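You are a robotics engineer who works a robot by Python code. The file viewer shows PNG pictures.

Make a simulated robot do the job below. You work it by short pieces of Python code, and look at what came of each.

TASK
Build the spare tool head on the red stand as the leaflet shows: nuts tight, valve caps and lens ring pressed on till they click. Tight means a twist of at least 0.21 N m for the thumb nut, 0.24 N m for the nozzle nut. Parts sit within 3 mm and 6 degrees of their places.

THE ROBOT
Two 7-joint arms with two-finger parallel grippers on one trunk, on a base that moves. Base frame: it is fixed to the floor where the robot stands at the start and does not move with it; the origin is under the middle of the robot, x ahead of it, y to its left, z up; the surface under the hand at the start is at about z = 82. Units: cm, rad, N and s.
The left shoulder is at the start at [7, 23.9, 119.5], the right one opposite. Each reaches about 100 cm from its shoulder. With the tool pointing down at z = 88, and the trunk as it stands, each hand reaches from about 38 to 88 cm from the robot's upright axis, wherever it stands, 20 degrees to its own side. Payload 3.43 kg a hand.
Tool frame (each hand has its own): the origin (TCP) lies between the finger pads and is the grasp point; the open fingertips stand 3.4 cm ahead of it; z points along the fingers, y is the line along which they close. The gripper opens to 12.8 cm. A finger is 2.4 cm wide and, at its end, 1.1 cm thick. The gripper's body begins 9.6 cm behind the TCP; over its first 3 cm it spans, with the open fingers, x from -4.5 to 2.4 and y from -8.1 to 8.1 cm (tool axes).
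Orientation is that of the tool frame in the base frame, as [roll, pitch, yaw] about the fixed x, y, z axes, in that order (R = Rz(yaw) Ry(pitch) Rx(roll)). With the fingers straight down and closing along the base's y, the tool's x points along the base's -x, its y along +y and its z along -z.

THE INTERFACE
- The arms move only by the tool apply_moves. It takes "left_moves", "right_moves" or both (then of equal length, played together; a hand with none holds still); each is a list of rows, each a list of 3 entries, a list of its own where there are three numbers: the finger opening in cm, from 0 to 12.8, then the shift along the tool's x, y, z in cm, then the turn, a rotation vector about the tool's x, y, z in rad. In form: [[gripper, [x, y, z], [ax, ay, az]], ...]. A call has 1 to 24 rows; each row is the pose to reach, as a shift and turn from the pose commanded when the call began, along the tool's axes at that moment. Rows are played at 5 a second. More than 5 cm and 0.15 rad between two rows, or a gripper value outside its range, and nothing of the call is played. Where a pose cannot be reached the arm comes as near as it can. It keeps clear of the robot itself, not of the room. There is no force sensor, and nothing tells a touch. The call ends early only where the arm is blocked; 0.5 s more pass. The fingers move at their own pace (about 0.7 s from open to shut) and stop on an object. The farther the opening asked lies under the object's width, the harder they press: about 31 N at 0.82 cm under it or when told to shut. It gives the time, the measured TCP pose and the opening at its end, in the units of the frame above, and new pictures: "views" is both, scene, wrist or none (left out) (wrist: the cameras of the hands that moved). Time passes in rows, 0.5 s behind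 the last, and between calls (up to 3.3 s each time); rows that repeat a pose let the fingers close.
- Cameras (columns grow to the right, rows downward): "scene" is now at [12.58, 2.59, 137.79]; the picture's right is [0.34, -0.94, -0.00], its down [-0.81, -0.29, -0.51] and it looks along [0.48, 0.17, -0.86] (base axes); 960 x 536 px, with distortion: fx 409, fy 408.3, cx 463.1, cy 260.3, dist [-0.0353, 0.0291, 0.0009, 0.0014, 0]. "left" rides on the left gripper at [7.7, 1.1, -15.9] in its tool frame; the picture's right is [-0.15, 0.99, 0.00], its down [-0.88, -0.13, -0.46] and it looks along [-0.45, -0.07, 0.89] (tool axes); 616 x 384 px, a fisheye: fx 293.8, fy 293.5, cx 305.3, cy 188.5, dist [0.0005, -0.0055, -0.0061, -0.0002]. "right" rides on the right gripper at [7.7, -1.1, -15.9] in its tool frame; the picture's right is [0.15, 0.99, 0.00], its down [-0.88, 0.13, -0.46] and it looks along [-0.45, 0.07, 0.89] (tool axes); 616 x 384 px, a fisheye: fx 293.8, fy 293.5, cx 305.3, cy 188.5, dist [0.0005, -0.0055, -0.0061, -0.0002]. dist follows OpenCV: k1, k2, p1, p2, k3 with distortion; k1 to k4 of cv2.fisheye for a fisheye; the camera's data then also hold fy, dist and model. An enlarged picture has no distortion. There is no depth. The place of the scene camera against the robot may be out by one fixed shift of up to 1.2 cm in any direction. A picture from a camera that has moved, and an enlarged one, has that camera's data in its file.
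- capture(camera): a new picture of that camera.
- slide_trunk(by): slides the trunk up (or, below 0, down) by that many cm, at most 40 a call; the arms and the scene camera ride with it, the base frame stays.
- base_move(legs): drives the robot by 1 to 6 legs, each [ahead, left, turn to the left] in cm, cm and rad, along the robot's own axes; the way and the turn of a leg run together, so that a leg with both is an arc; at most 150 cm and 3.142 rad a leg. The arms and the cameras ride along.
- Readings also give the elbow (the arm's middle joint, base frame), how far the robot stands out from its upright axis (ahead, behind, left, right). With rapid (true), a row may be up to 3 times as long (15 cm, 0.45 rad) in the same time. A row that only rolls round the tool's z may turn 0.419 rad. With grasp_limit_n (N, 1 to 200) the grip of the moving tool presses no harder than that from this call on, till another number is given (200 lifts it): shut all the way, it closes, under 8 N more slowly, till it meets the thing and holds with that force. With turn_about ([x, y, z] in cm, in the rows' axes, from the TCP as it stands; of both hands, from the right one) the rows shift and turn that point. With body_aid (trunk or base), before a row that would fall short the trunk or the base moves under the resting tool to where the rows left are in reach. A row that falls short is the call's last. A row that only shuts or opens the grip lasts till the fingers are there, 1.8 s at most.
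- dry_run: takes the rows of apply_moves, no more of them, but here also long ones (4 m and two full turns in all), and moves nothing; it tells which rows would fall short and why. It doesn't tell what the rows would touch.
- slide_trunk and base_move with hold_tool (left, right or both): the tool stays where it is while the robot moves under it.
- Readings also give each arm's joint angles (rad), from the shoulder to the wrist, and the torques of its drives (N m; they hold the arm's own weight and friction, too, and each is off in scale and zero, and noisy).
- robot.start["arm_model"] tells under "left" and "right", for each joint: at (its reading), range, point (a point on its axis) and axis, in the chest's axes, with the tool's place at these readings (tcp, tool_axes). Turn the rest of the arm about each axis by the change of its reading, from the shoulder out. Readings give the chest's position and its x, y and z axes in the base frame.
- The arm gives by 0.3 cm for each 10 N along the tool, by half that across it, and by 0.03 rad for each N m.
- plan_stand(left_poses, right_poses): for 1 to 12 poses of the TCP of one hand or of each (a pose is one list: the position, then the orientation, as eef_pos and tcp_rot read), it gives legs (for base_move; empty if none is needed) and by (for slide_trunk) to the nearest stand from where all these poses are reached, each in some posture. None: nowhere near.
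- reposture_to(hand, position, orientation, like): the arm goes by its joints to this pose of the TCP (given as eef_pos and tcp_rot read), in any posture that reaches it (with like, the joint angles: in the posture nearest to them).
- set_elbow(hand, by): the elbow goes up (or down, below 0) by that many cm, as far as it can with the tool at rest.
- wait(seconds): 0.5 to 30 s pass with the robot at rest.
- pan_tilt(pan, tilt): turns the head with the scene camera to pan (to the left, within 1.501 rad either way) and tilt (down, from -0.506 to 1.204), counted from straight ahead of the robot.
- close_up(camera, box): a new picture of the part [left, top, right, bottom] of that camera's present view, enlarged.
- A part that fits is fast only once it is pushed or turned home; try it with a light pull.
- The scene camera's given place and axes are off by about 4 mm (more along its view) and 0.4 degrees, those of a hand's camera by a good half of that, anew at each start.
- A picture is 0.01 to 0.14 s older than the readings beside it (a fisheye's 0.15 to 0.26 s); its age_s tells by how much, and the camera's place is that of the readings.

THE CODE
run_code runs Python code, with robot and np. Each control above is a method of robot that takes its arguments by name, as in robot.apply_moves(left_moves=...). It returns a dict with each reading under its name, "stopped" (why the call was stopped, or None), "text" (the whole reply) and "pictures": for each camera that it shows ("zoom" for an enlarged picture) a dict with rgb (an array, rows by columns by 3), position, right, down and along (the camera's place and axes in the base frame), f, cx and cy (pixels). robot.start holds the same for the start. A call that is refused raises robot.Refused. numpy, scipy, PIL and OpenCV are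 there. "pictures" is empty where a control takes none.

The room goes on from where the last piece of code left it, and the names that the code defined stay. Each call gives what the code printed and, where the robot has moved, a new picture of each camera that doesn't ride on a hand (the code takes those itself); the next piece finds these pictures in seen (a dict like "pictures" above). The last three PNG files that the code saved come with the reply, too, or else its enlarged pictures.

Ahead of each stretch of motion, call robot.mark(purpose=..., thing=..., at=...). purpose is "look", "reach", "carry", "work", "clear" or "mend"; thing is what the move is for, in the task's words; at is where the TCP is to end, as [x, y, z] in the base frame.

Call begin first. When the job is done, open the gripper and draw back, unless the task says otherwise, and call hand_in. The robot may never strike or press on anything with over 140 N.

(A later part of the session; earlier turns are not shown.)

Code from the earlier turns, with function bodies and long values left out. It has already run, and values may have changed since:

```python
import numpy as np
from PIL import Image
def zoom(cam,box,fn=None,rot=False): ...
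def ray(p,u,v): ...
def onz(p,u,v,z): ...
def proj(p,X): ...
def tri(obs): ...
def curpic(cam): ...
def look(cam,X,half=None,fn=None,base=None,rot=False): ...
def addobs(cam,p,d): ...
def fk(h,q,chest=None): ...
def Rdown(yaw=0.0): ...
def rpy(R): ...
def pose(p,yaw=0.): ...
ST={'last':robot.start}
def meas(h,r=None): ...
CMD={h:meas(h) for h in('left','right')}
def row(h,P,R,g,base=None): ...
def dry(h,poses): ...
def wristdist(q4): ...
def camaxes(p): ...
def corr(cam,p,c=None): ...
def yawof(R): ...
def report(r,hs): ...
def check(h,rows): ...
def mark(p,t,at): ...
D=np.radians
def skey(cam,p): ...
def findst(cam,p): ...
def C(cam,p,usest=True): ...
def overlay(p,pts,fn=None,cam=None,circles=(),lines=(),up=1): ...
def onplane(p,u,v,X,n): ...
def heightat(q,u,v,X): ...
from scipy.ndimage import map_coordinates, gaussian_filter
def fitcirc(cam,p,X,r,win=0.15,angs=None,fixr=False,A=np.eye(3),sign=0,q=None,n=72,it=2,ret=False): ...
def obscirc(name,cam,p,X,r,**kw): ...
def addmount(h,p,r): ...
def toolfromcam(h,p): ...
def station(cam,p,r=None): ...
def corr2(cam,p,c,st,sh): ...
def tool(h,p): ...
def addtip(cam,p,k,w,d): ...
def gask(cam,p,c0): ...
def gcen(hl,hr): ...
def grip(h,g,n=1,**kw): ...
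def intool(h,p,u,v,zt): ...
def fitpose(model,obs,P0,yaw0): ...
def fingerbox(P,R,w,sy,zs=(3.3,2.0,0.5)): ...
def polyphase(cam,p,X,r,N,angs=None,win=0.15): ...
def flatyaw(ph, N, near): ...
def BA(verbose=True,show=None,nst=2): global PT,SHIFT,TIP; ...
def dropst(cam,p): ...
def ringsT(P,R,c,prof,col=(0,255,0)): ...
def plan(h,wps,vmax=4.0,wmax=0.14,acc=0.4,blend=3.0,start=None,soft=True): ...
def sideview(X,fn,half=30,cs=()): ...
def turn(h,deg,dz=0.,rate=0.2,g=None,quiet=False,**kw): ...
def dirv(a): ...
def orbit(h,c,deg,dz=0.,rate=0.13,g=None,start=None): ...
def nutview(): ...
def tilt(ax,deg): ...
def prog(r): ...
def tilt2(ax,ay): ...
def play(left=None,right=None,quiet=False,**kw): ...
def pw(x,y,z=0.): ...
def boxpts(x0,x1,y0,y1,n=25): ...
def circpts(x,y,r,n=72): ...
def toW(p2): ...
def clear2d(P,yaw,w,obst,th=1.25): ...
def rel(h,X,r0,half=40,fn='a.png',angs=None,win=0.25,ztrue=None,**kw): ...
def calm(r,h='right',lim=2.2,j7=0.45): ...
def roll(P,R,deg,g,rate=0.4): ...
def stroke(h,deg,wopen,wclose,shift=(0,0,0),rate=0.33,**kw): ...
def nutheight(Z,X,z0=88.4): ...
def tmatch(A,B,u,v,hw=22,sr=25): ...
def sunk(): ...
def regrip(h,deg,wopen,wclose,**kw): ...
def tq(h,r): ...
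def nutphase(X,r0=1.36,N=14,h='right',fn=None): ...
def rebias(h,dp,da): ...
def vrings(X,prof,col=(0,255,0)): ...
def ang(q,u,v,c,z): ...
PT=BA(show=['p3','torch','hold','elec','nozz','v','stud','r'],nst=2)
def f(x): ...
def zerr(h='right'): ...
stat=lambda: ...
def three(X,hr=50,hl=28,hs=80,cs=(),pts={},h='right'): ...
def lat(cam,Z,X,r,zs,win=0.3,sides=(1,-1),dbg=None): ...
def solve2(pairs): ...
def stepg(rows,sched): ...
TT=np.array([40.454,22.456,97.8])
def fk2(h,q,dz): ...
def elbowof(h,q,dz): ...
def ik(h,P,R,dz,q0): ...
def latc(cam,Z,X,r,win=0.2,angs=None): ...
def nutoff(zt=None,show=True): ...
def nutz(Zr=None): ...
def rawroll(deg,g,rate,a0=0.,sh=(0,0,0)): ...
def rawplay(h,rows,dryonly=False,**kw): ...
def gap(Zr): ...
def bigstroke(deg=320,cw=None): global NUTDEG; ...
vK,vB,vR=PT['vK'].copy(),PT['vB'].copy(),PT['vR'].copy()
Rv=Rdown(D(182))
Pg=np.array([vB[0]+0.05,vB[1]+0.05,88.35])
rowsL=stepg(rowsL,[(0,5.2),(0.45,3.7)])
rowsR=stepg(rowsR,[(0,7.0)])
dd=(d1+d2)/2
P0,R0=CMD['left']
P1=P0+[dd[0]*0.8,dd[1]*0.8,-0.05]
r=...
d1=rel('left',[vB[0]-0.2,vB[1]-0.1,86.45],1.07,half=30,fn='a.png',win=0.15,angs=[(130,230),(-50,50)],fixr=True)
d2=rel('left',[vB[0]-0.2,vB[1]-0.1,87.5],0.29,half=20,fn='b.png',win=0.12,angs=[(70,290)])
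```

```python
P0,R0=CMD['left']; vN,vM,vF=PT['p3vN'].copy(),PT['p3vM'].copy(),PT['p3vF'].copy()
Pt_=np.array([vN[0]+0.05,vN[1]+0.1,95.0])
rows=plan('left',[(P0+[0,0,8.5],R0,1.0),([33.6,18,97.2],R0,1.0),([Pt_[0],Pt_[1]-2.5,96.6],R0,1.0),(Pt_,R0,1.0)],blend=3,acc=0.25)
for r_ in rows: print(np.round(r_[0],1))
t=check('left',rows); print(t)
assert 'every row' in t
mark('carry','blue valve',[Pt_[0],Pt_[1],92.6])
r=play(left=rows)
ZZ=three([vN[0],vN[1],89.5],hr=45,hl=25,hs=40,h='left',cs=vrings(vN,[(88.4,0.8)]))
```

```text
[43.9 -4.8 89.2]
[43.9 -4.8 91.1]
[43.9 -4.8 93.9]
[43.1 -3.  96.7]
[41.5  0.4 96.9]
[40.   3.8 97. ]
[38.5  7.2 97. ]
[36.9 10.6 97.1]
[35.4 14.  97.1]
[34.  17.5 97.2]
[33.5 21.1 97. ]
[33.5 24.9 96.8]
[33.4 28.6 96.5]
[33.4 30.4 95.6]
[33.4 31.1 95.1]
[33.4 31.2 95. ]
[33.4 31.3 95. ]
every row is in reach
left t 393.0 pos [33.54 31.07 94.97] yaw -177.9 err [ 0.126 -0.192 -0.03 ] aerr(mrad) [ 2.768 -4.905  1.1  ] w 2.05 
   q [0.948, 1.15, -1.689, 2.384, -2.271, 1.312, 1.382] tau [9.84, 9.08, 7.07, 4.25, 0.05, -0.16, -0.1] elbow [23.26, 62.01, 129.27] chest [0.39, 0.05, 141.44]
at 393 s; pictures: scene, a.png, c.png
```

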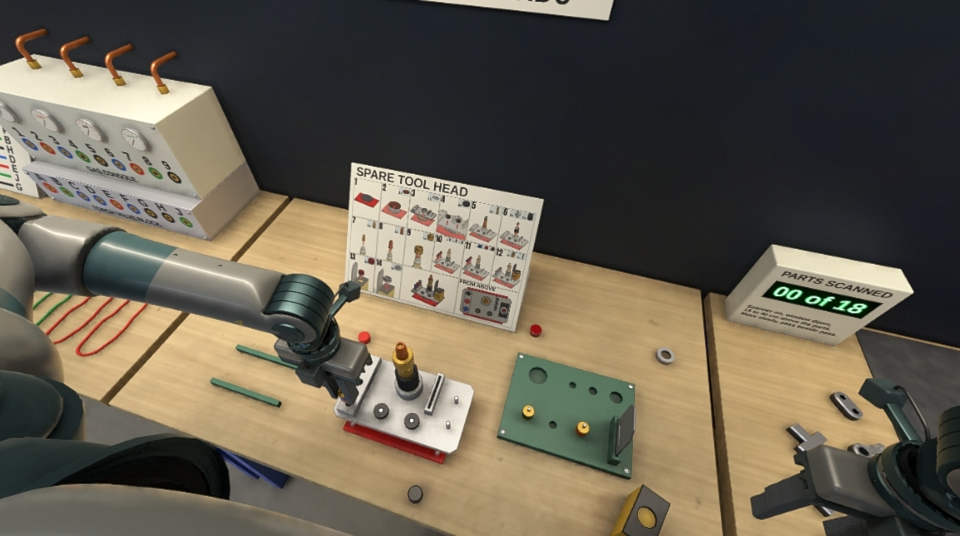

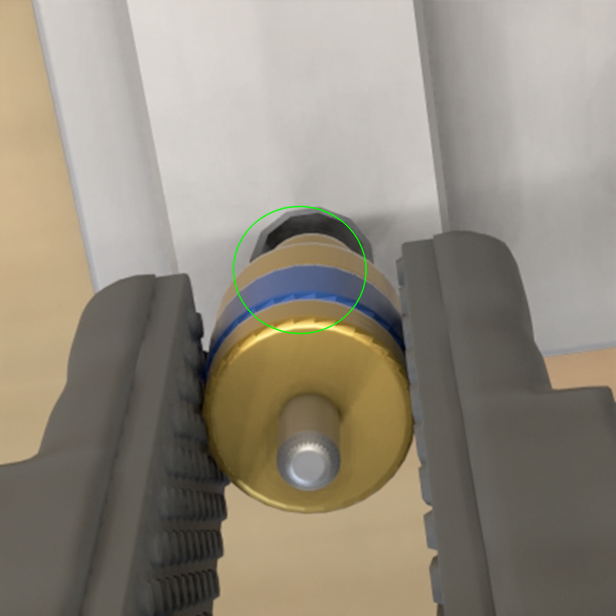

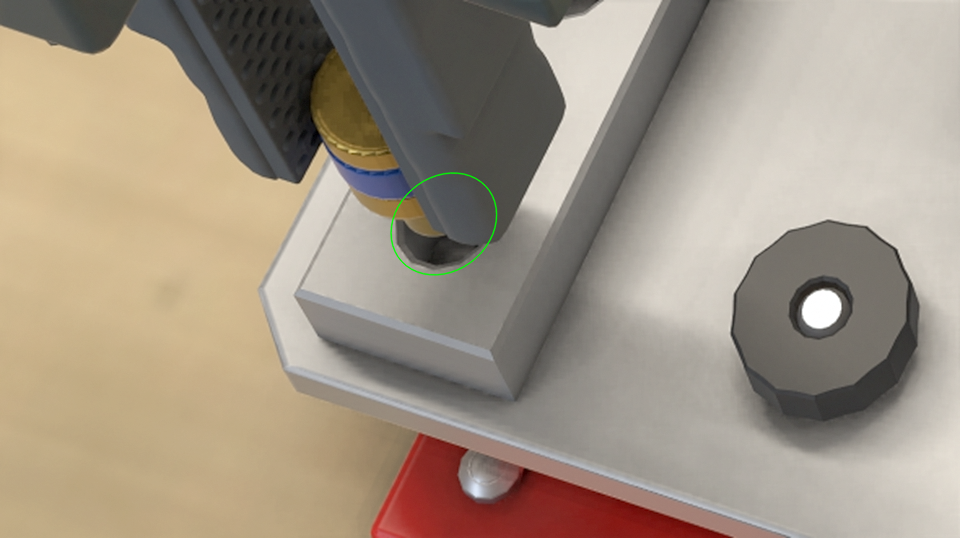

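```python
pl=curpic('left'); station('left',pl,ST['last']); Pt,Rt=toolfromcam('left',pl); Pm=meas('left')[0]; zt=(Pt[2]+Pm[2]+CMD['left'][0][2])/3
Zw=look('left',(vN+vM)/2+[0,0,0.8],half=55,base=pl); q=C('left',Zw,usest=False)
dz=Pt[2]-zt
def fc(X,r,angs=None,win=0.2,fixr=False,Z=None,q_=None,**kw):
    X2,rr,e=fitcirc('left',Z or Zw,X,r,win=win,angs=angs,q=q_ or q,fixr=fixr,**kw); print('centre-TCP',X2-Pt,'r %.3f e %.3f'%(rr,e)); return X2,rr
hm,rm=fc(vM+[0,-0.15,dz],0.76,win=0.1)
hn,rn=fc(vN+[0,-0.15,dz],rm,angs=[(-65,65)],win=0.08,fixr=True)
vt,rt=fc(Pt+Rt@[0,0,1.96],1.085,angs=[(110,250),(-30,30)],win=0.08)
sb,rs_=fc(Pt+Rt@[0,0,5.98],0.57,angs=[(-40,40)],win=0.12,fixr=True)
overlay(q,{},'a.png',None,circles=[(hm,rm),(hn,rn),(vt,rt),(sb,rs_)],up=1.5)
Zq=look('left',vN+[0,0,0.6],half=18,base=pl); q2=C('left',Zq,usest=False); overlay(q2,{},'b.png',None,circles=[(hn,rn),(vt,rt),(sb,rs_)])
print(hm-hn)
```

```text
centre-TCP [ 4.161  0.184 -6.605] r 0.745 e 0.006
centre-TCP [-0.027  0.02  -6.613] r 0.745 e 0.006
centre-TCP [-0.04   0.005 -1.96 ] r 1.025 e 0.004
centre-TCP [ 0.041  0.017 -5.98 ] r 0.570 e 0.002
[4.188 0.165 0.008]
at 393 s; pictures: a.png, b.png
```

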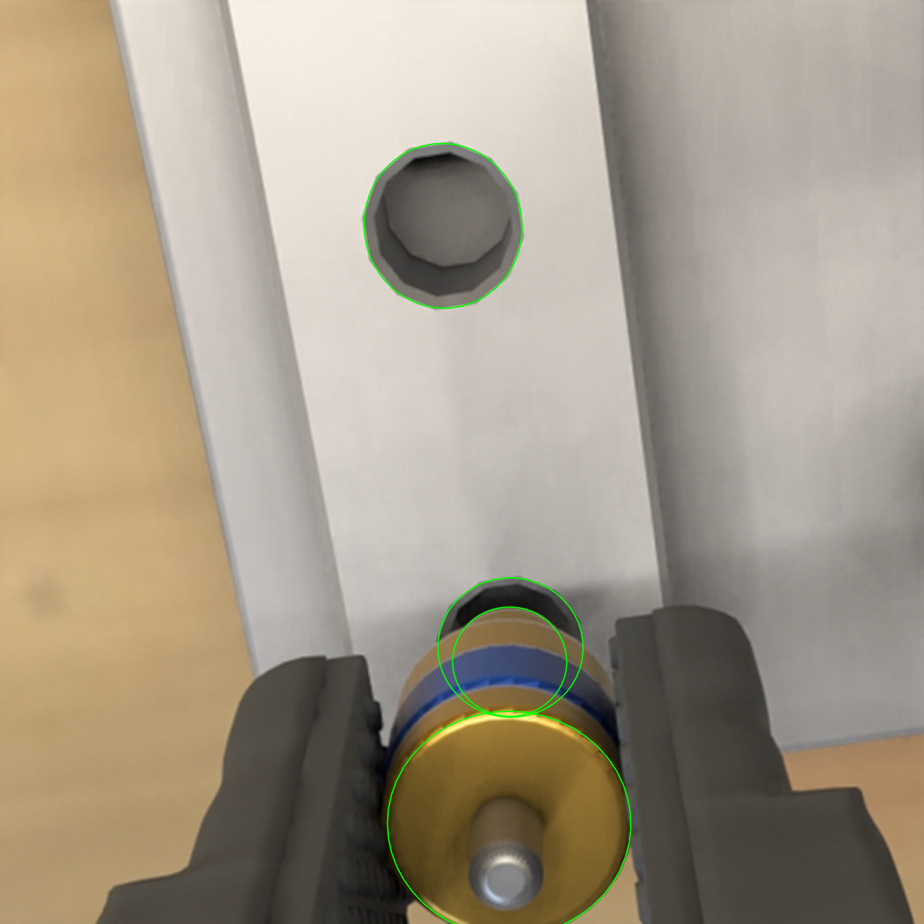

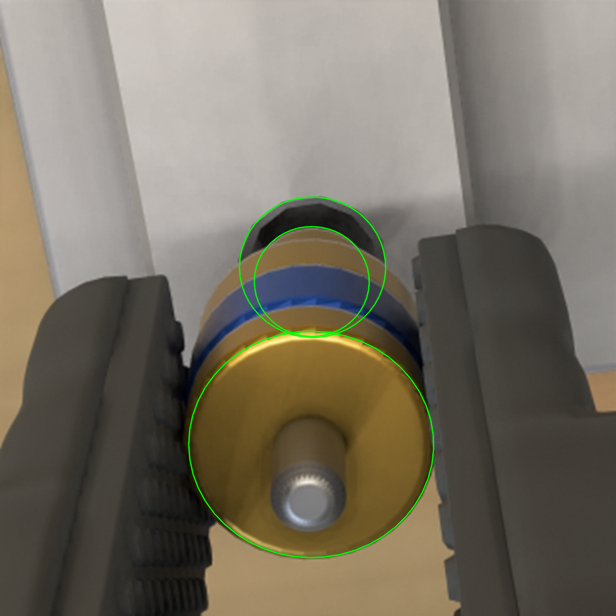

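```python
def seat(h,xy,z1,z2,g,vm=0.6,lim=0.25):
    P0,R0=CMD[h]; P1=np.array([xy[0],xy[1],z1]); t0=ST['last'][h+'_joint torques']
    r=play(**{h:plan(h,[(P1,R0,g)],vmax=vm)},quiet=True); tq(h,r)
    if zerr(h)<lim:
        P2=P1.copy(); P2[2]=z2; r=play(**{h:plan(h,[(P2,R0,g)],vmax=vm)},quiet=True); tq(h,r)
    else: print('HELD UP')
    return r
P0,R0=CMD['left']
mark('carry','blue valve',[P0[0],P0[1],92.6])
r=seat('left',P0[:2]+[-0.02,0.01],93.7,92.3,1.0)
ZZ=three([vN[0],vN[1],89.5],hr=45,hl=25,hs=40,h='left')
```

```text
t 394.2 yaw -177.9 w 2.05 tau [7.39, 4.66, 0.0, -0.3, -0.09] err [-0.024 -0.182  0.02 ] yawlag 1.1
t 395.5 yaw -178.1 w 2.05 tau [5.56, 3.37, 0.37, -0.65, -0.16] err [-0.144 -0.162  0.19 ] yawlag -0.9
at 396 s; pictures: scene, a.png, c.png
```

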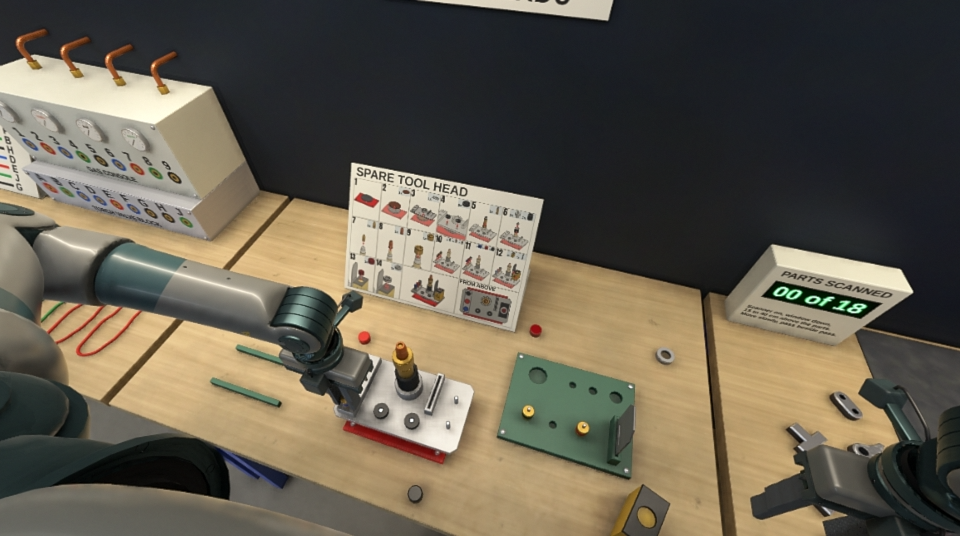

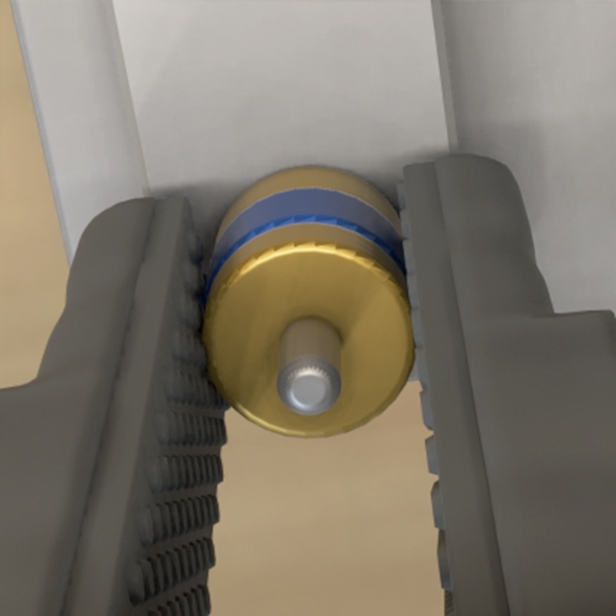

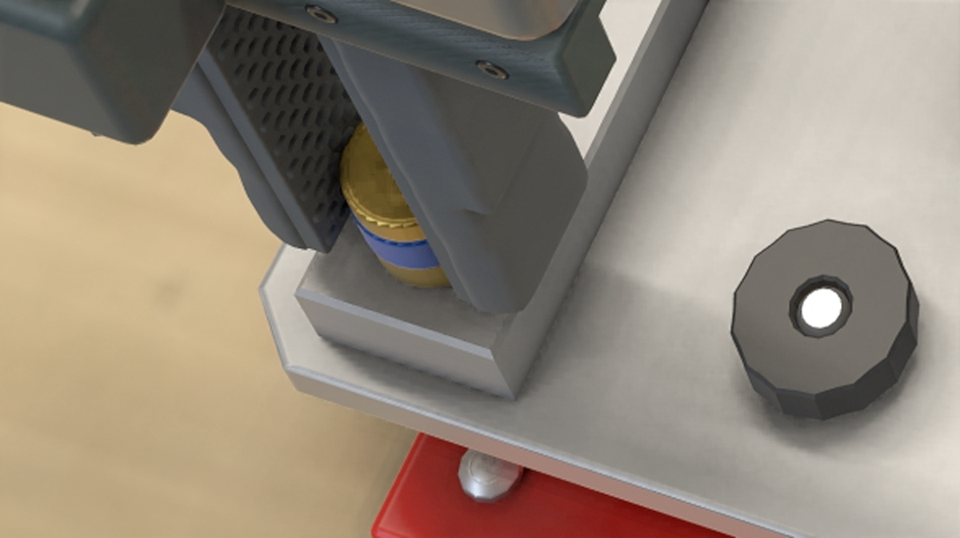

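```python
P0,R0=CMD['left']; VB_CMD=P0.copy()
mark('clear','blue valve',P0+[0,-3,4.5])
play(left=[(P0,R0,3.7)],quiet=True)
Pg=np.array([vR[0]-0.03,vR[1]+0.18,88.3])
rows=plan('left',[(P0+[0,0,5.3],R0,3.7),([33.8,18,97.8],R0,3.7),([Pg[0],Pg[1],97.5],R0,3.7),(Pg,R0,3.7)],blend=2.2,acc=0.3)
t=check('left',rows); print(t); assert 'every row' in t
mark('reach','red valve',Pg)
r=play(left=rows)
def valverel(v):
    global pl,Pt,Rt,q,Zw
    pl=curpic('left'); station('left',pl,ST['last']); Pt,Rt=toolfromcam('left',pl); Pm=meas('left')[0]; zt=(Pt[2]+Pm[2]+CMD['left'][0][2])/3
    X=np.array([Pt[0],Pt[1],86.45+Pt[2]-zt])
    Zw=look('left',X,half=35,base=pl); q=C('left',Zw,usest=False)
    best=None
    for dx in(-0.2,0,0.2):
        for dy in(-0.2,0,0.2):
            X2,rr,e=fitcirc('left',Zw,X+[dx,dy,0],1.03,win=0.12,q=q,angs=[(95,265),(-45,45)])
            sc=e+abs(rr-1.025)*0.5
            if best is None or sc<best[0]: best=(sc,X2,rr,e)
    _,X2,rr,e=best; print('valve-TCP',X2-Pt,'r %.3f e %.3f'%(rr,e)); overlay(q,{},'a.png',None,circles=[(X2,rr)]); return X2-Pt
d=valverel(vR)
Zs=look('scene',[vR[0],vR[1],87],half=50); Image.fromarray(Zs['rgb']).save('c.png')
```

```text
every row is in reach
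left t 400.1 pos [44.07 -9.99 88.21] yaw -178.0 err [-0.01 -0.2  -0.09] aerr(mrad) [ 0.662 -1.978  0.094] w 3.63 
   q [0.956, 0.07, -1.649, 1.62, -2.197, 1.494, 1.635] tau [19.05, -3.91, 8.89, 4.31, 0.05, -0.26, -0.08] elbow [42.0, 23.69, 116.4] chest [0.32, -0.28, 141.48]
valve-TCP [-0.129 -0.189 -1.786] r 0.996 e 0.017
at 400 s; pictures: scene, a.png, c.png
```

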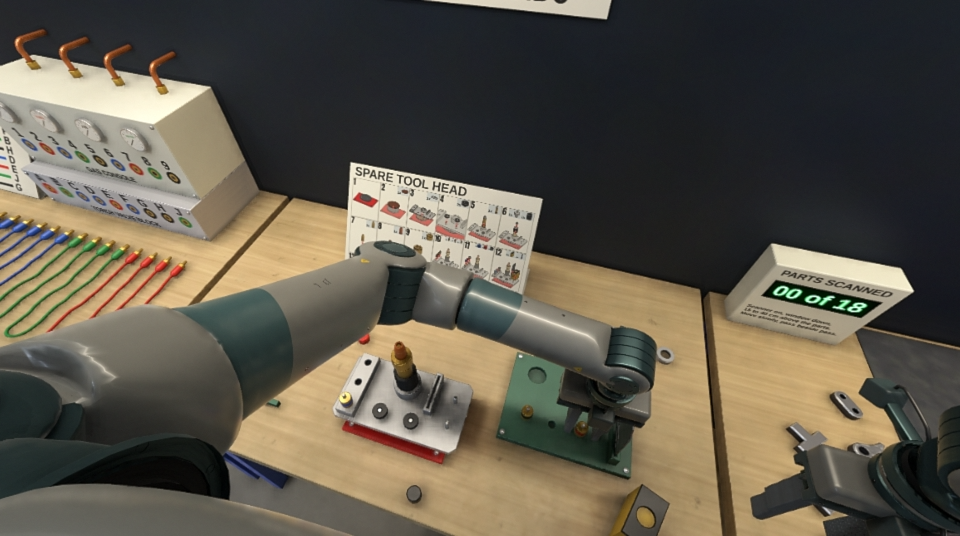

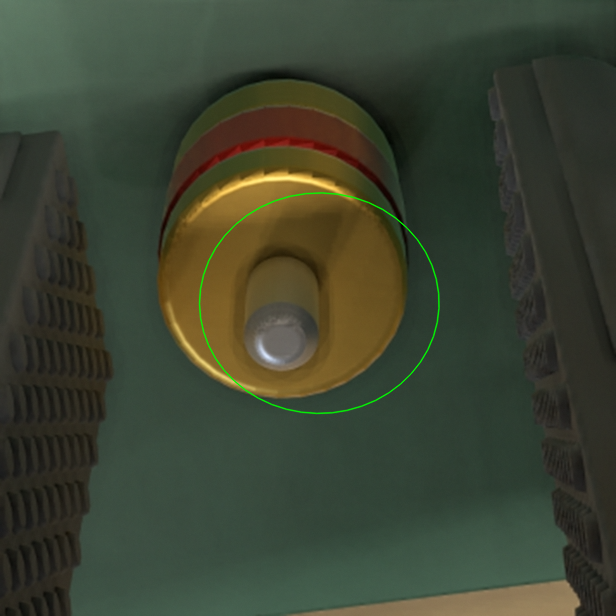

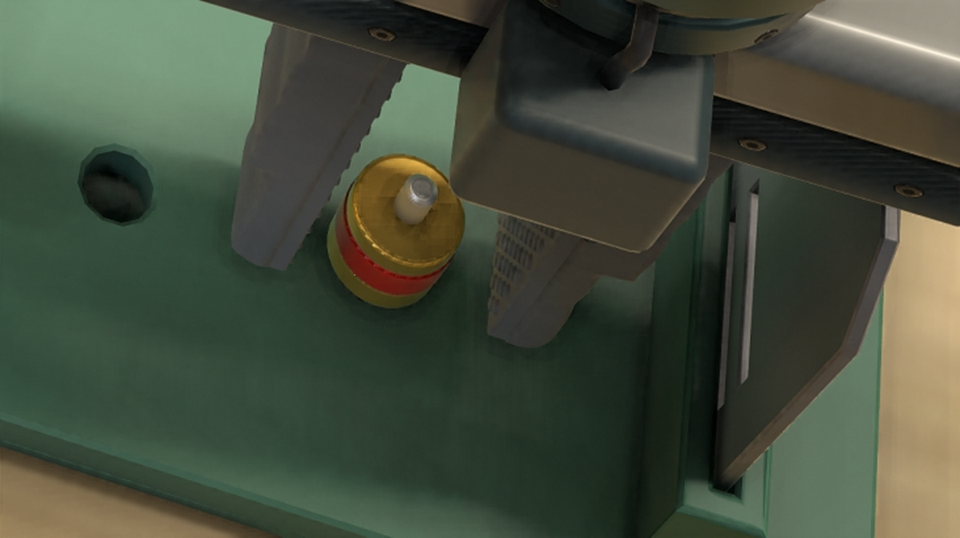

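```python
def hough(Z,q,X,r,span=0.5,step=0.025,angs=((0,360),),n=90):
    im=gaussian_filter(np.sqrt(Z['rgb'].astype(float)),(1.2,1.2,0))
    t=np.concatenate([np.radians(np.arange(a,b,360/n)) for a,b in angs]); U=np.stack([np.cos(t),np.sin(t),0*t],1)
    g=np.arange(-span,span+1e-6,step); O=np.array([[a,b,0] for a in g for b in g])+X
    def val(rr):
        uv=proj(q,(O[:,None,:]+rr*U[None]).reshape(-1,3))
        return np.stack([map_coordinates(im[...,c],[uv[:,1],uv[:,0]],order=1,mode='nearest') for c in range(3)],1).reshape(len(O),len(t),3)
    s=np.sqrt(np.linalg.norm(val(r+0.03)-val(r-0.03),axis=2)).mean(1); return O[s.argmax()],s.max()
def circ(h,X,r,half=35,fn='a.png',angs=((0,360),),span=0.5,fixr=False,ztool=None,quiet=False,pic=None):
    """level circle near X (true height X[2], or ztool ahead of the TCP) relative to the TCP"""
    p=pic or curpic(h); station(h,p,ST['last']); Pt,Rt=toolfromcam(h,p); Pm=meas(h)[0]; zt=(Pt[2]+Pm[2])/2
    if abs(zt-CMD[h][0][2])<0.15: zt=(2*zt+CMD[h][0][2])/3
    X=np.array([X[0]+Pt[0]-Pm[0],X[1]+Pt[1]-Pm[1],X[2]+Pt[2]-zt]) if ztool is None else Pt+Rt@[0,0,ztool]
    Z=look(h,X,half=half,base=p); q=C(h,Z,usest=False)
    X1,s=hough(Z,q,X,r,span=span,angs=angs)
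    X2,rr,e=fitcirc(h,Z,X1,r,win=0.07,q=q,angs=list(angs),fixr=fixr)
    if fn: overlay(q,{},fn,None,circles=[(X2,rr)])
    if not quiet: print('circle-TCP',X2-Pt,'r %.3f e %.3f'%(rr,e),'hough',(X1-Pt)[:2])
    return X2-Pt
d=circ('left',[vR[0],vR[1],86.45],1.04,angs=((95,265),(-45,45)))
```

```text
circle-TCP [ 0.052  0.044 -1.786] r 0.983 e 0.009 hough [0.09 0.07]
at 400 s; pictures: a.png
```

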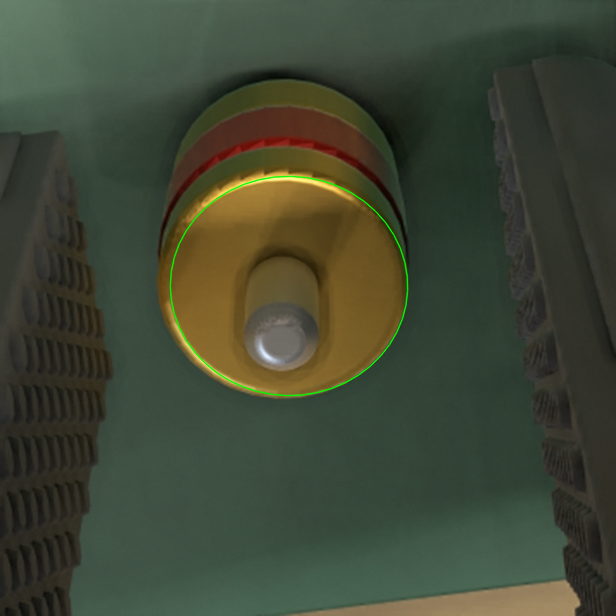

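```python
P0,R0=CMD['left']; P1=P0+[0.04,0.07,0]
r=play(left=[(P1,R0,1.0)],quiet=True,grasp_limit_n=20); tq('left',r)
if r['left_width']>2.4: r=grip('left',1.0,quiet=True); tq('left',r)
assert 1.9<r['left_width']<2.3
d=circ('left',[vR[0],vR[1],86.45],1.03,angs=((130,230),(-45,45)),fn='b.png'); zV=-d[2]
P0,R0=CMD['left']
Pt_=np.array([vM[0]+0.04,vM[1]+0.11,94.9])
rows=plan('left',[(P0+[0,0,8.7],R0,1.0),([33.8,19,97.2],R0,1.0),([Pt_[0]-1.2,Pt_[1]-2.5,96.6],R0,1.0),(Pt_,R0,1.0)],blend=3,acc=0.25)
t=check('left',rows); assert 'every row' in t
mark('carry','red valve',[Pt_[0],Pt_[1],92.5])
r=play(left=rows)
dh=circ('left',vF,0.745,half=30,fn='c.png'); print('hole from far one',dh-(vF-vM))
dh2=circ('left',vM,0.745,half=25,fn='b.png',angs=((-60,60),),fixr=True,span=0.3)
dv=circ('left',vM,1.03,ztool=zV,angs=((130,230),(-45,45)),fn='a.png',span=0.25)
```

```text
t 401.8 yaw -178.0 w 2.06 tau [9.46, 4.26, 0.09, 0.06, -0.15] err [-0.1  -0.12 -0.01] yawlag 0.1
circle-TCP [-0.102  0.004 -1.838] r 0.997 e 0.004 hough [-0.06  -0.005]
left t 405.6 pos [37.8  31.44 94.98] yaw -178.0 err [ 0.175 -0.024  0.08 ] aerr(mrad) [ 2.626 -0.909  0.095] w 2.06 
   q [1.0, 1.117, -1.662, 2.283, -2.176, 1.299, 1.299] tau [11.37, 9.37, 7.85, 3.63, 0.05, -0.28, -0.18] elbow [25.12, 60.9, 129.59] chest [0.44, 0.01, 141.34]
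circle-TCP [ 4.187  0.129 -6.552] r 0.744 e 0.006 hough [4.197 0.119]
hole from far one [ 0.024 -0.025 -6.551]
circle-TCP [-0.386  0.062 -6.551] r 0.745 e 0.010 hough [-0.39   0.064]
circle-TCP [-0.1    0.021 -1.838] r 0.998 e 0.003 hough [-0.071  0.026]
at 406 s; pictures: scene, c.png, b.png, a.png
```

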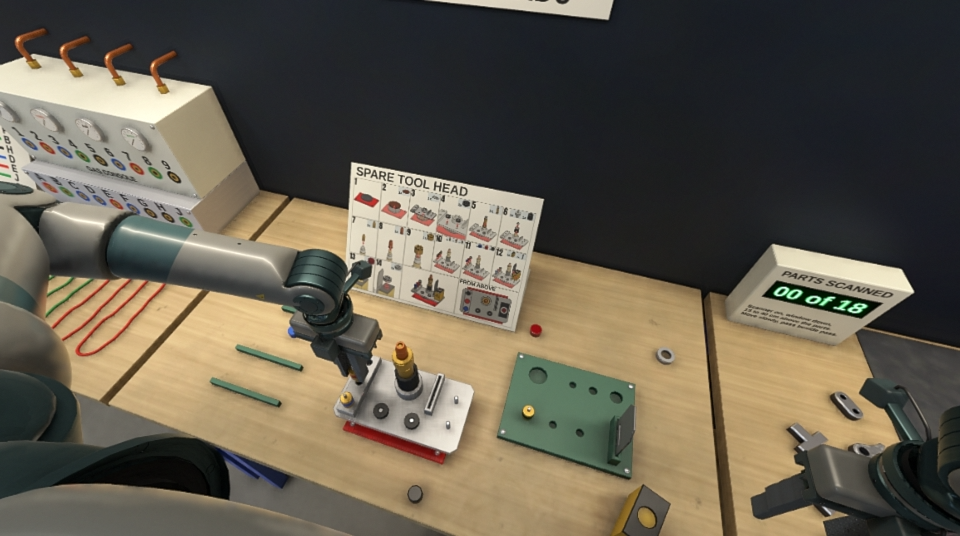

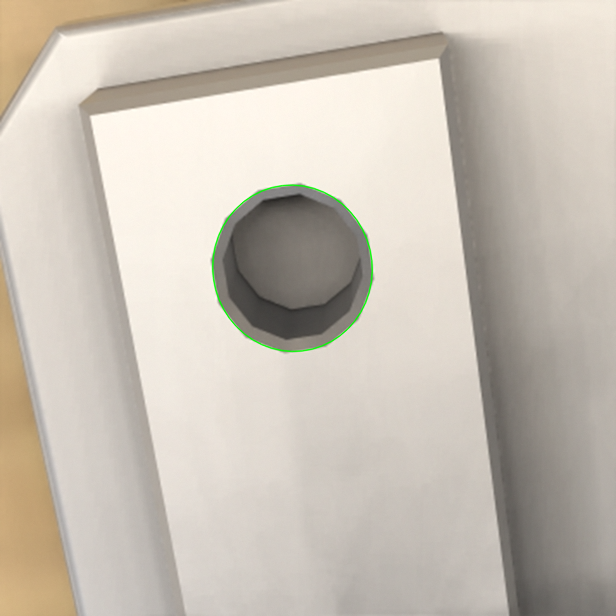

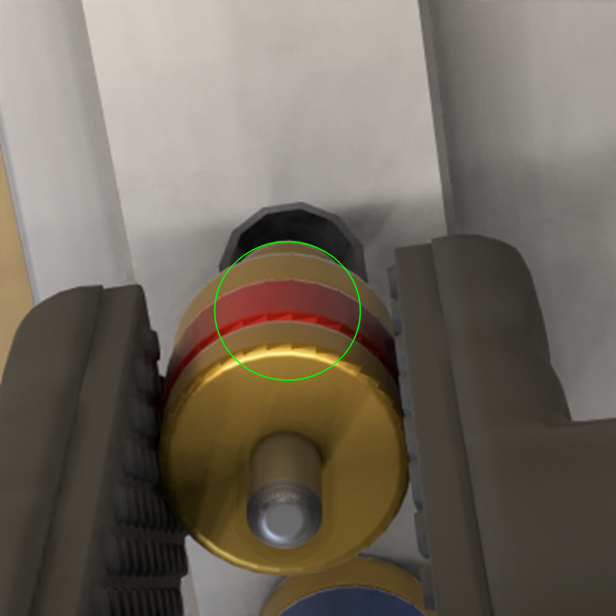

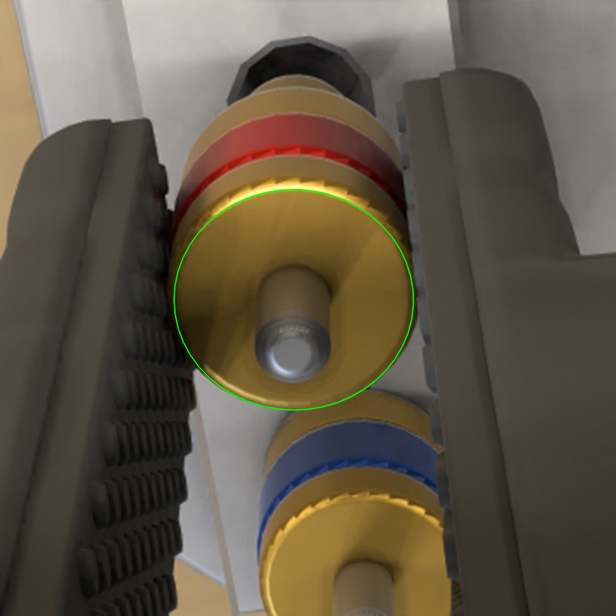

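```python
P0,R0=CMD['left']
r=seat('left',P0[:2]+[0.03,-0.05],93.6,92.15,1.0)
ZZ=three([vM[0],vM[1],89.5],hr=45,hl=25,hs=40,h='left')
```

```text
t 406.9 yaw -178.0 w 2.06 tau [8.37, 3.12, -0.4, -0.09, -0.08] err [-0.045  0.106  0.15 ] yawlag 0.1
t 408.2 yaw -178.0 w 2.06 tau [7.88, 2.2, -0.57, -0.52, -0.14] err [ 0.095 -0.104  0.25 ] yawlag 0.1
at 408 s; pictures: scene, a.png, c.png
```

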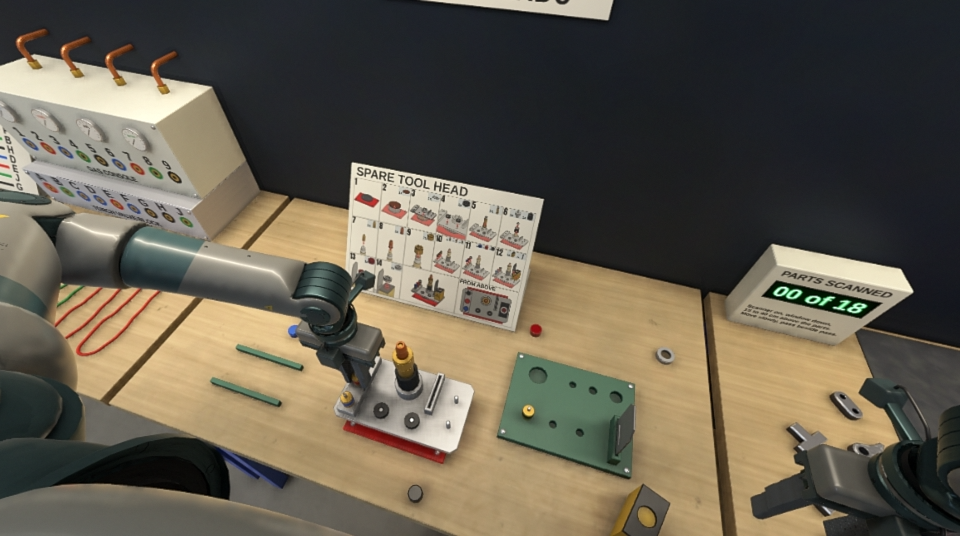

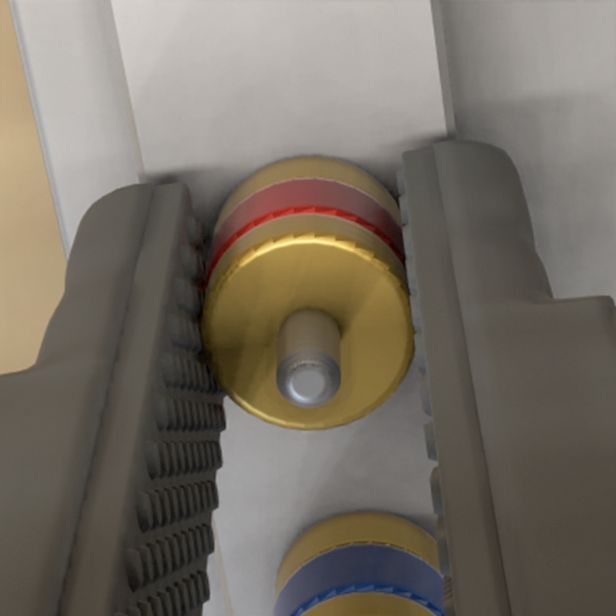

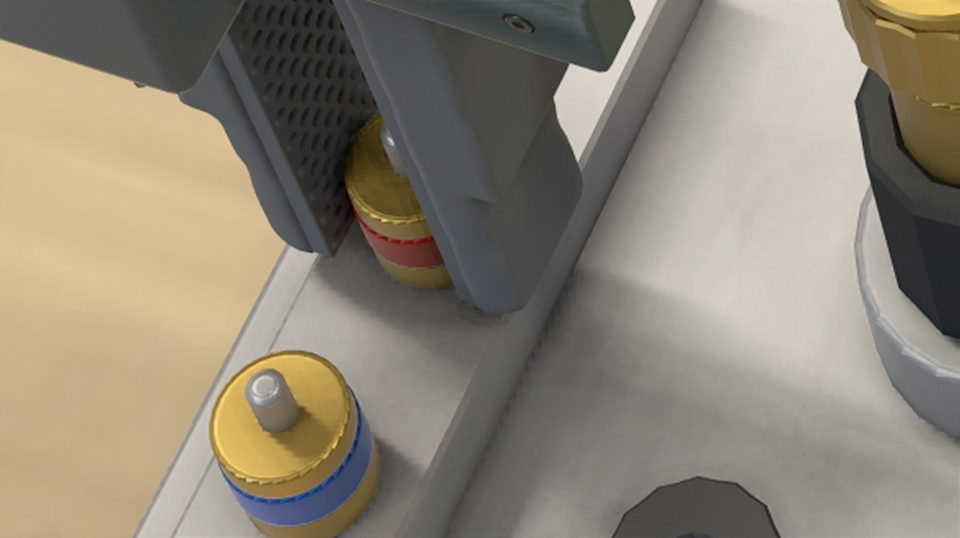

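```python
P0,R0=CMD['left']; VR_CMD=P0.copy()
mark('clear','red valve',P0+[0,-3,4.5])
play(left=[(P0,R0,3.7)],quiet=True)
Pg=np.array([vK[0]-0.02,vK[1]+0.22,88.4])
rows=plan('left',[(P0+[0,0,5.5],R0,3.7),([33.6,21.5,97.9],R0,3.7),([Pg[0],Pg[1],97.0],R0,3.7),(Pg,R0,3.7)],blend=2.2,acc=0.3)
for r_ in rows: print(np.round(r_[0],1),round(np.hypot(r_[0][0]-TT[0],r_[0][1]-TT[1]),1))
t=check('left',rows); print(t); assert 'every row' in t
```

```text
[37.7 31.4 93.3] 9.4
[37.7 31.4 95.5] 9.4
[36.9 29.6 97.7] 8.0
[35.5 26.2 97.8] 6.2
[34.2 22.8 97.9] 6.3
[34.7 19.2 97.8] 6.6
[36.3 15.9 97.7] 7.8
[37.8 12.6 97.5] 10.2
[39.4  9.3 97.4] 13.2
[41.   5.9 97.2] 16.5
[42.6  2.6 97.1] 20.0
[43.7  0.3 95.1] 22.4
[43.7  0.3 91.4] 22.4
[43.7  0.3 89.4] 22.4
[43.7  0.3 88.6] 22.4
[43.7  0.3 88.4] 22.4
[43.7  0.3 88.4] 22.4
every row is in reach
at 410 s; pictures: scene
```

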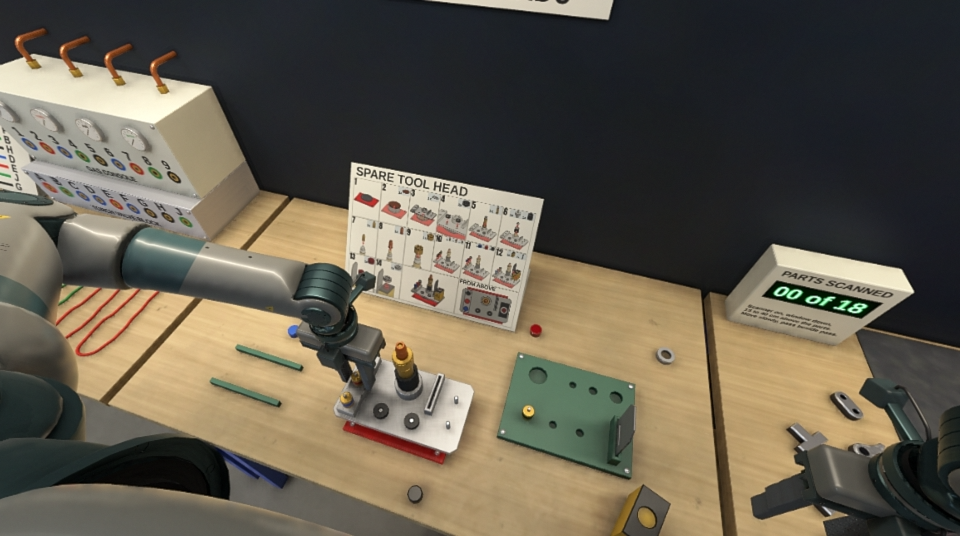

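```python
mark('reach','black valve',Pg)
r=play(left=rows)
d=circ('left',[vK[0],vK[1],86.45],1.04,angs=((95,265),(-45,45)))
Zs=look('scene',[36,31,90],half=50); Image.fromarray(Zs['rgb']).save('c.png')
```

```text
left t 413.5 pos [43.82  0.2  88.48] yaw -178.0 err [ 0.121 -0.064  0.08 ] aerr(mrad) [ 1.731 -3.942  0.097] w 3.63 
   q [0.96, 0.307, -1.655, 1.834, -2.21, 1.48, 1.618] tau [19.02, 0.25, 9.1, 4.59, 0.14, -0.13, -0.12] elbow [41.18, 33.73, 117.21] chest [0.37, -0.24, 141.31]
circle-TCP [-0.04  -0.274 -2.038] r 0.992 e 0.007 hough [-0.026 -0.231]
at 414 s; pictures: scene, a.png, c.png
```

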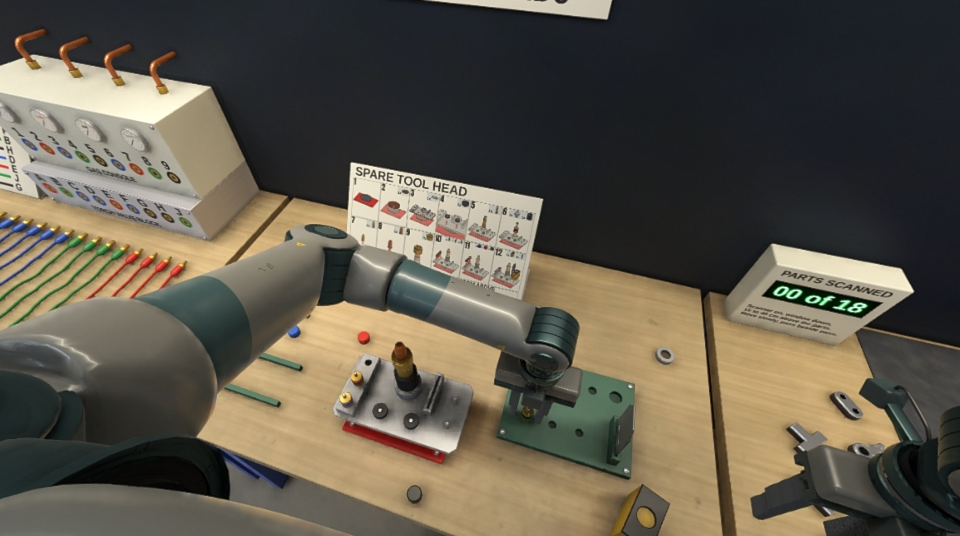

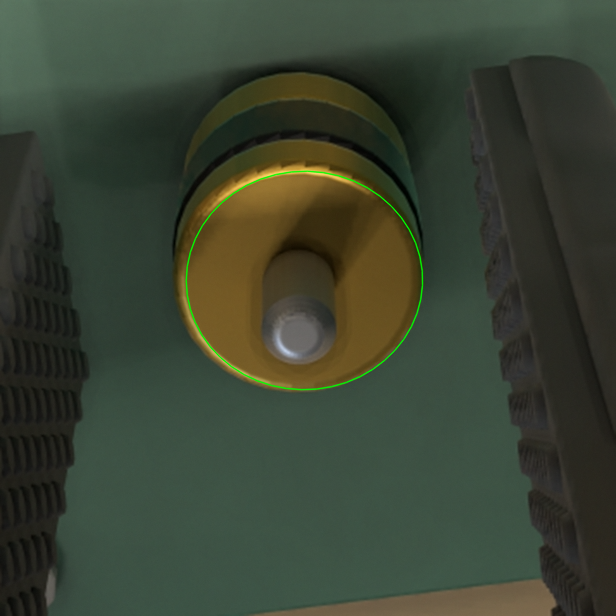

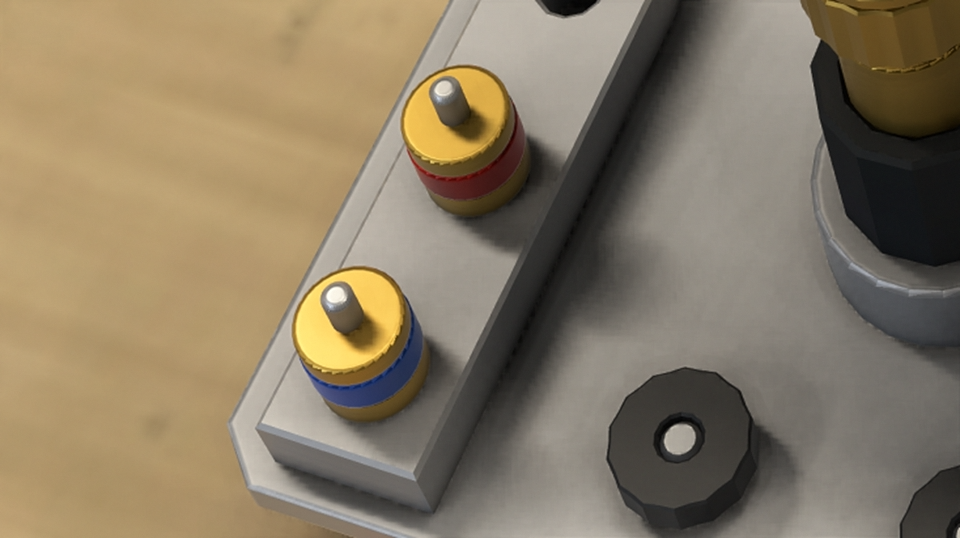

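```python
P0,R0=CMD['left']; P1=P0+[-0.02,-0.2,0.05]
r=play(left=[(P1,R0,3.7),(P1,R0,1.0)],quiet=True,grasp_limit_n=20); tq('left',r)
if r['left_width']>2.4: r=grip('left',1.0,quiet=True); tq('left',r)
assert 1.9<r['left_width']<2.3
d=circ('left',[vK[0],vK[1],86.45],1.03,angs=((130,230),(-45,45)),fn=None); zV=-d[2]
P0,R0=CMD['left']
Pt_=np.array([vF[0]+0.0,vF[1]+0.08,95.1])
rows=plan('left',[(P0+[0,0,7.0],R0,1.0),([47.3,21,97.3],R0,1.0),([45.0,30.5,96.6],R0,1.0),(Pt_,R0,1.0)],blend=3,acc=0.25)
for r_ in rows: print(np.round(r_[0],1),round(np.hypot(r_[0][0]-TT[0],r_[0][1]-TT[1]),1))
t=check('left',rows); assert 'every row' in t
mark('carry','black valve',[Pt_[0],Pt_[1],92.7])
r=play(left=rows)
dh2=circ('left',vF,0.745,half=25,fn='b.png',angs=((-75,75),),fixr=True,span=0.15)
dv=circ('left',vF,1.03,ztool=zV,angs=((130,230),(-45,45)),fn='a.png',span=0.25)
Zs=look('scene',[41,26,100],half=70); Image.fromarray(Zs['rgb']).save('c.png')
```

```text
t 414.7 yaw -178.0 w 2.05 tau [8.76, 4.31, 0.24, -0.07, -0.07] err [-0.049  0.056 -0.06 ] yawlag 0.1
circle-TCP [-0.009  0.007 -2.017] r 0.988 e 0.003 hough [ 0.014 -0.001]
[43.7  0.1 89.4] 22.6
[43.7  0.1 91.4] 22.6
[43.7  0.5 94.3] 22.3
[44.3  3.8 95.8] 19.0
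[45.   7.6 96.1] 15.5
[45.7 11.5 96.5] 12.1
[46.3 15.3 96.8] 9.2
[46.9 19.2 97.1] 7.3
[46.8 23.1 97.1] 6.3
[45.9 26.9 96.9] 7.0
[44.5 30.4 96.3] 8.9
[42.7 31.3 95.5] 9.1
[41.9 31.5 95.2] 9.2
[41.8 31.6 95.1] 9.2
[41.7 31.6 95.1] 9.2
left t 418.5 pos [41.59 31.53 94.84] yaw -178.1 err [-0.157 -0.059 -0.26 ] aerr(mrad) [ 0.51  -2.984 -0.906] w 2.05 
   q [1.011, 1.077, -1.604, 2.183, -2.108, 1.306, 1.22] tau [13.58, 8.22, 8.72, 3.86, 0.24, -0.08, -0.11] elbow [26.79, 59.74, 128.94] chest [0.48, 0.03, 141.4]
circle-TCP [ 0.157 -0.005 -6.542] r 0.745 e 0.005 hough [0.157 0.004]
circle-TCP [-0.004  0.011 -2.017] r 0.988 e 0.003 hough [0.026 0.001]
at 419 s; pictures: scene, b.png, a.png, c.png
```

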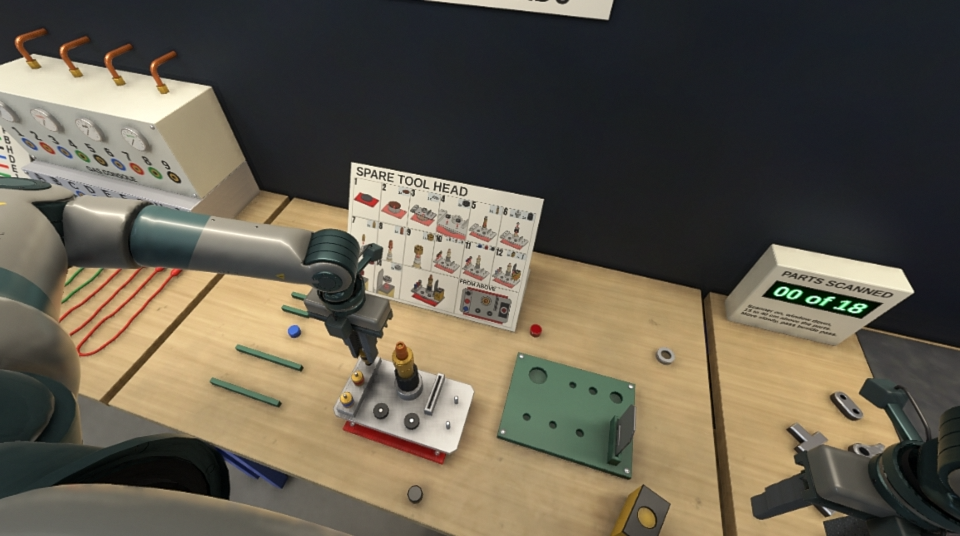

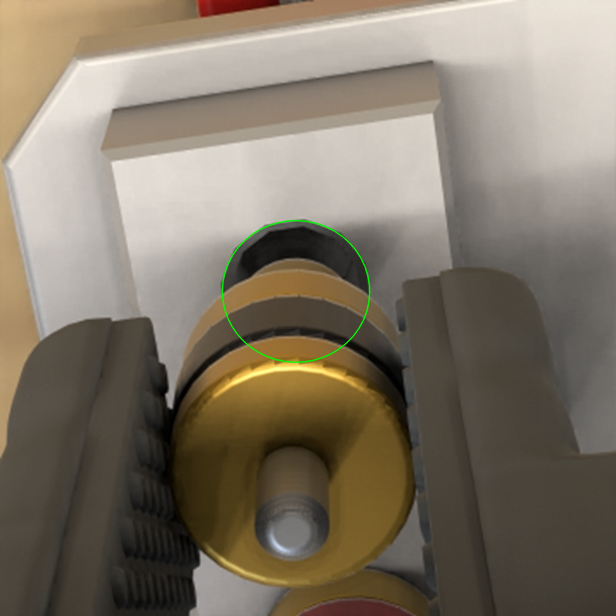

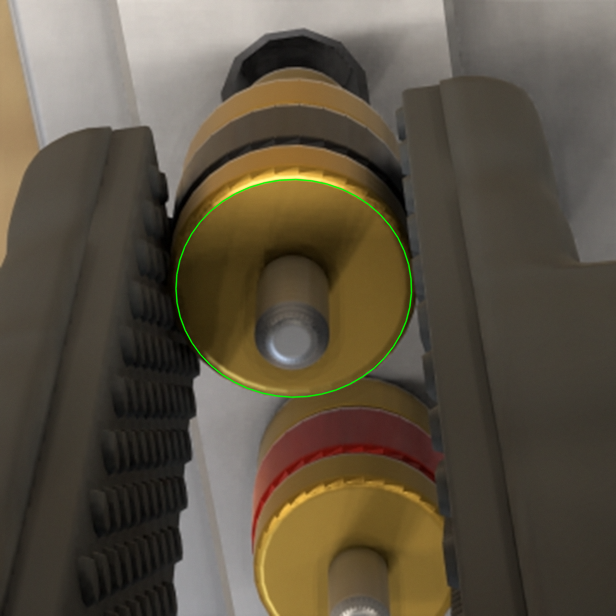

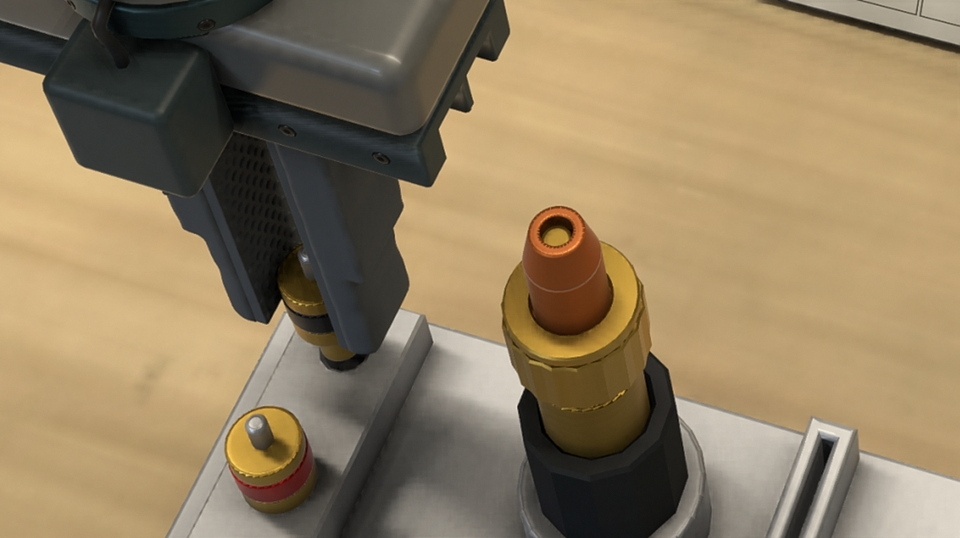

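```python
P0,R0=CMD['left']
r=seat('left',P0[:2]+[0.13,0.0],93.8,92.33,1.0,vm=0.5)
ZZ=three([vF[0],vF[1],89.5],hr=45,hl=25,hs=40,h='left')
```

```text
t 419.9 yaw -177.9 w 2.05 tau [9.58, 3.51, 0.02, -1.16, -0.14] err [-0.137 -0.119 -0.05 ] yawlag 1.1
t 421.4 yaw -177.9 w 2.05 tau [7.35, 1.74, -0.68, -1.37, -0.09] err [-0.187 -0.089  0.39 ] yawlag 1.1
at 421 s; pictures: scene, a.png, c.png
```

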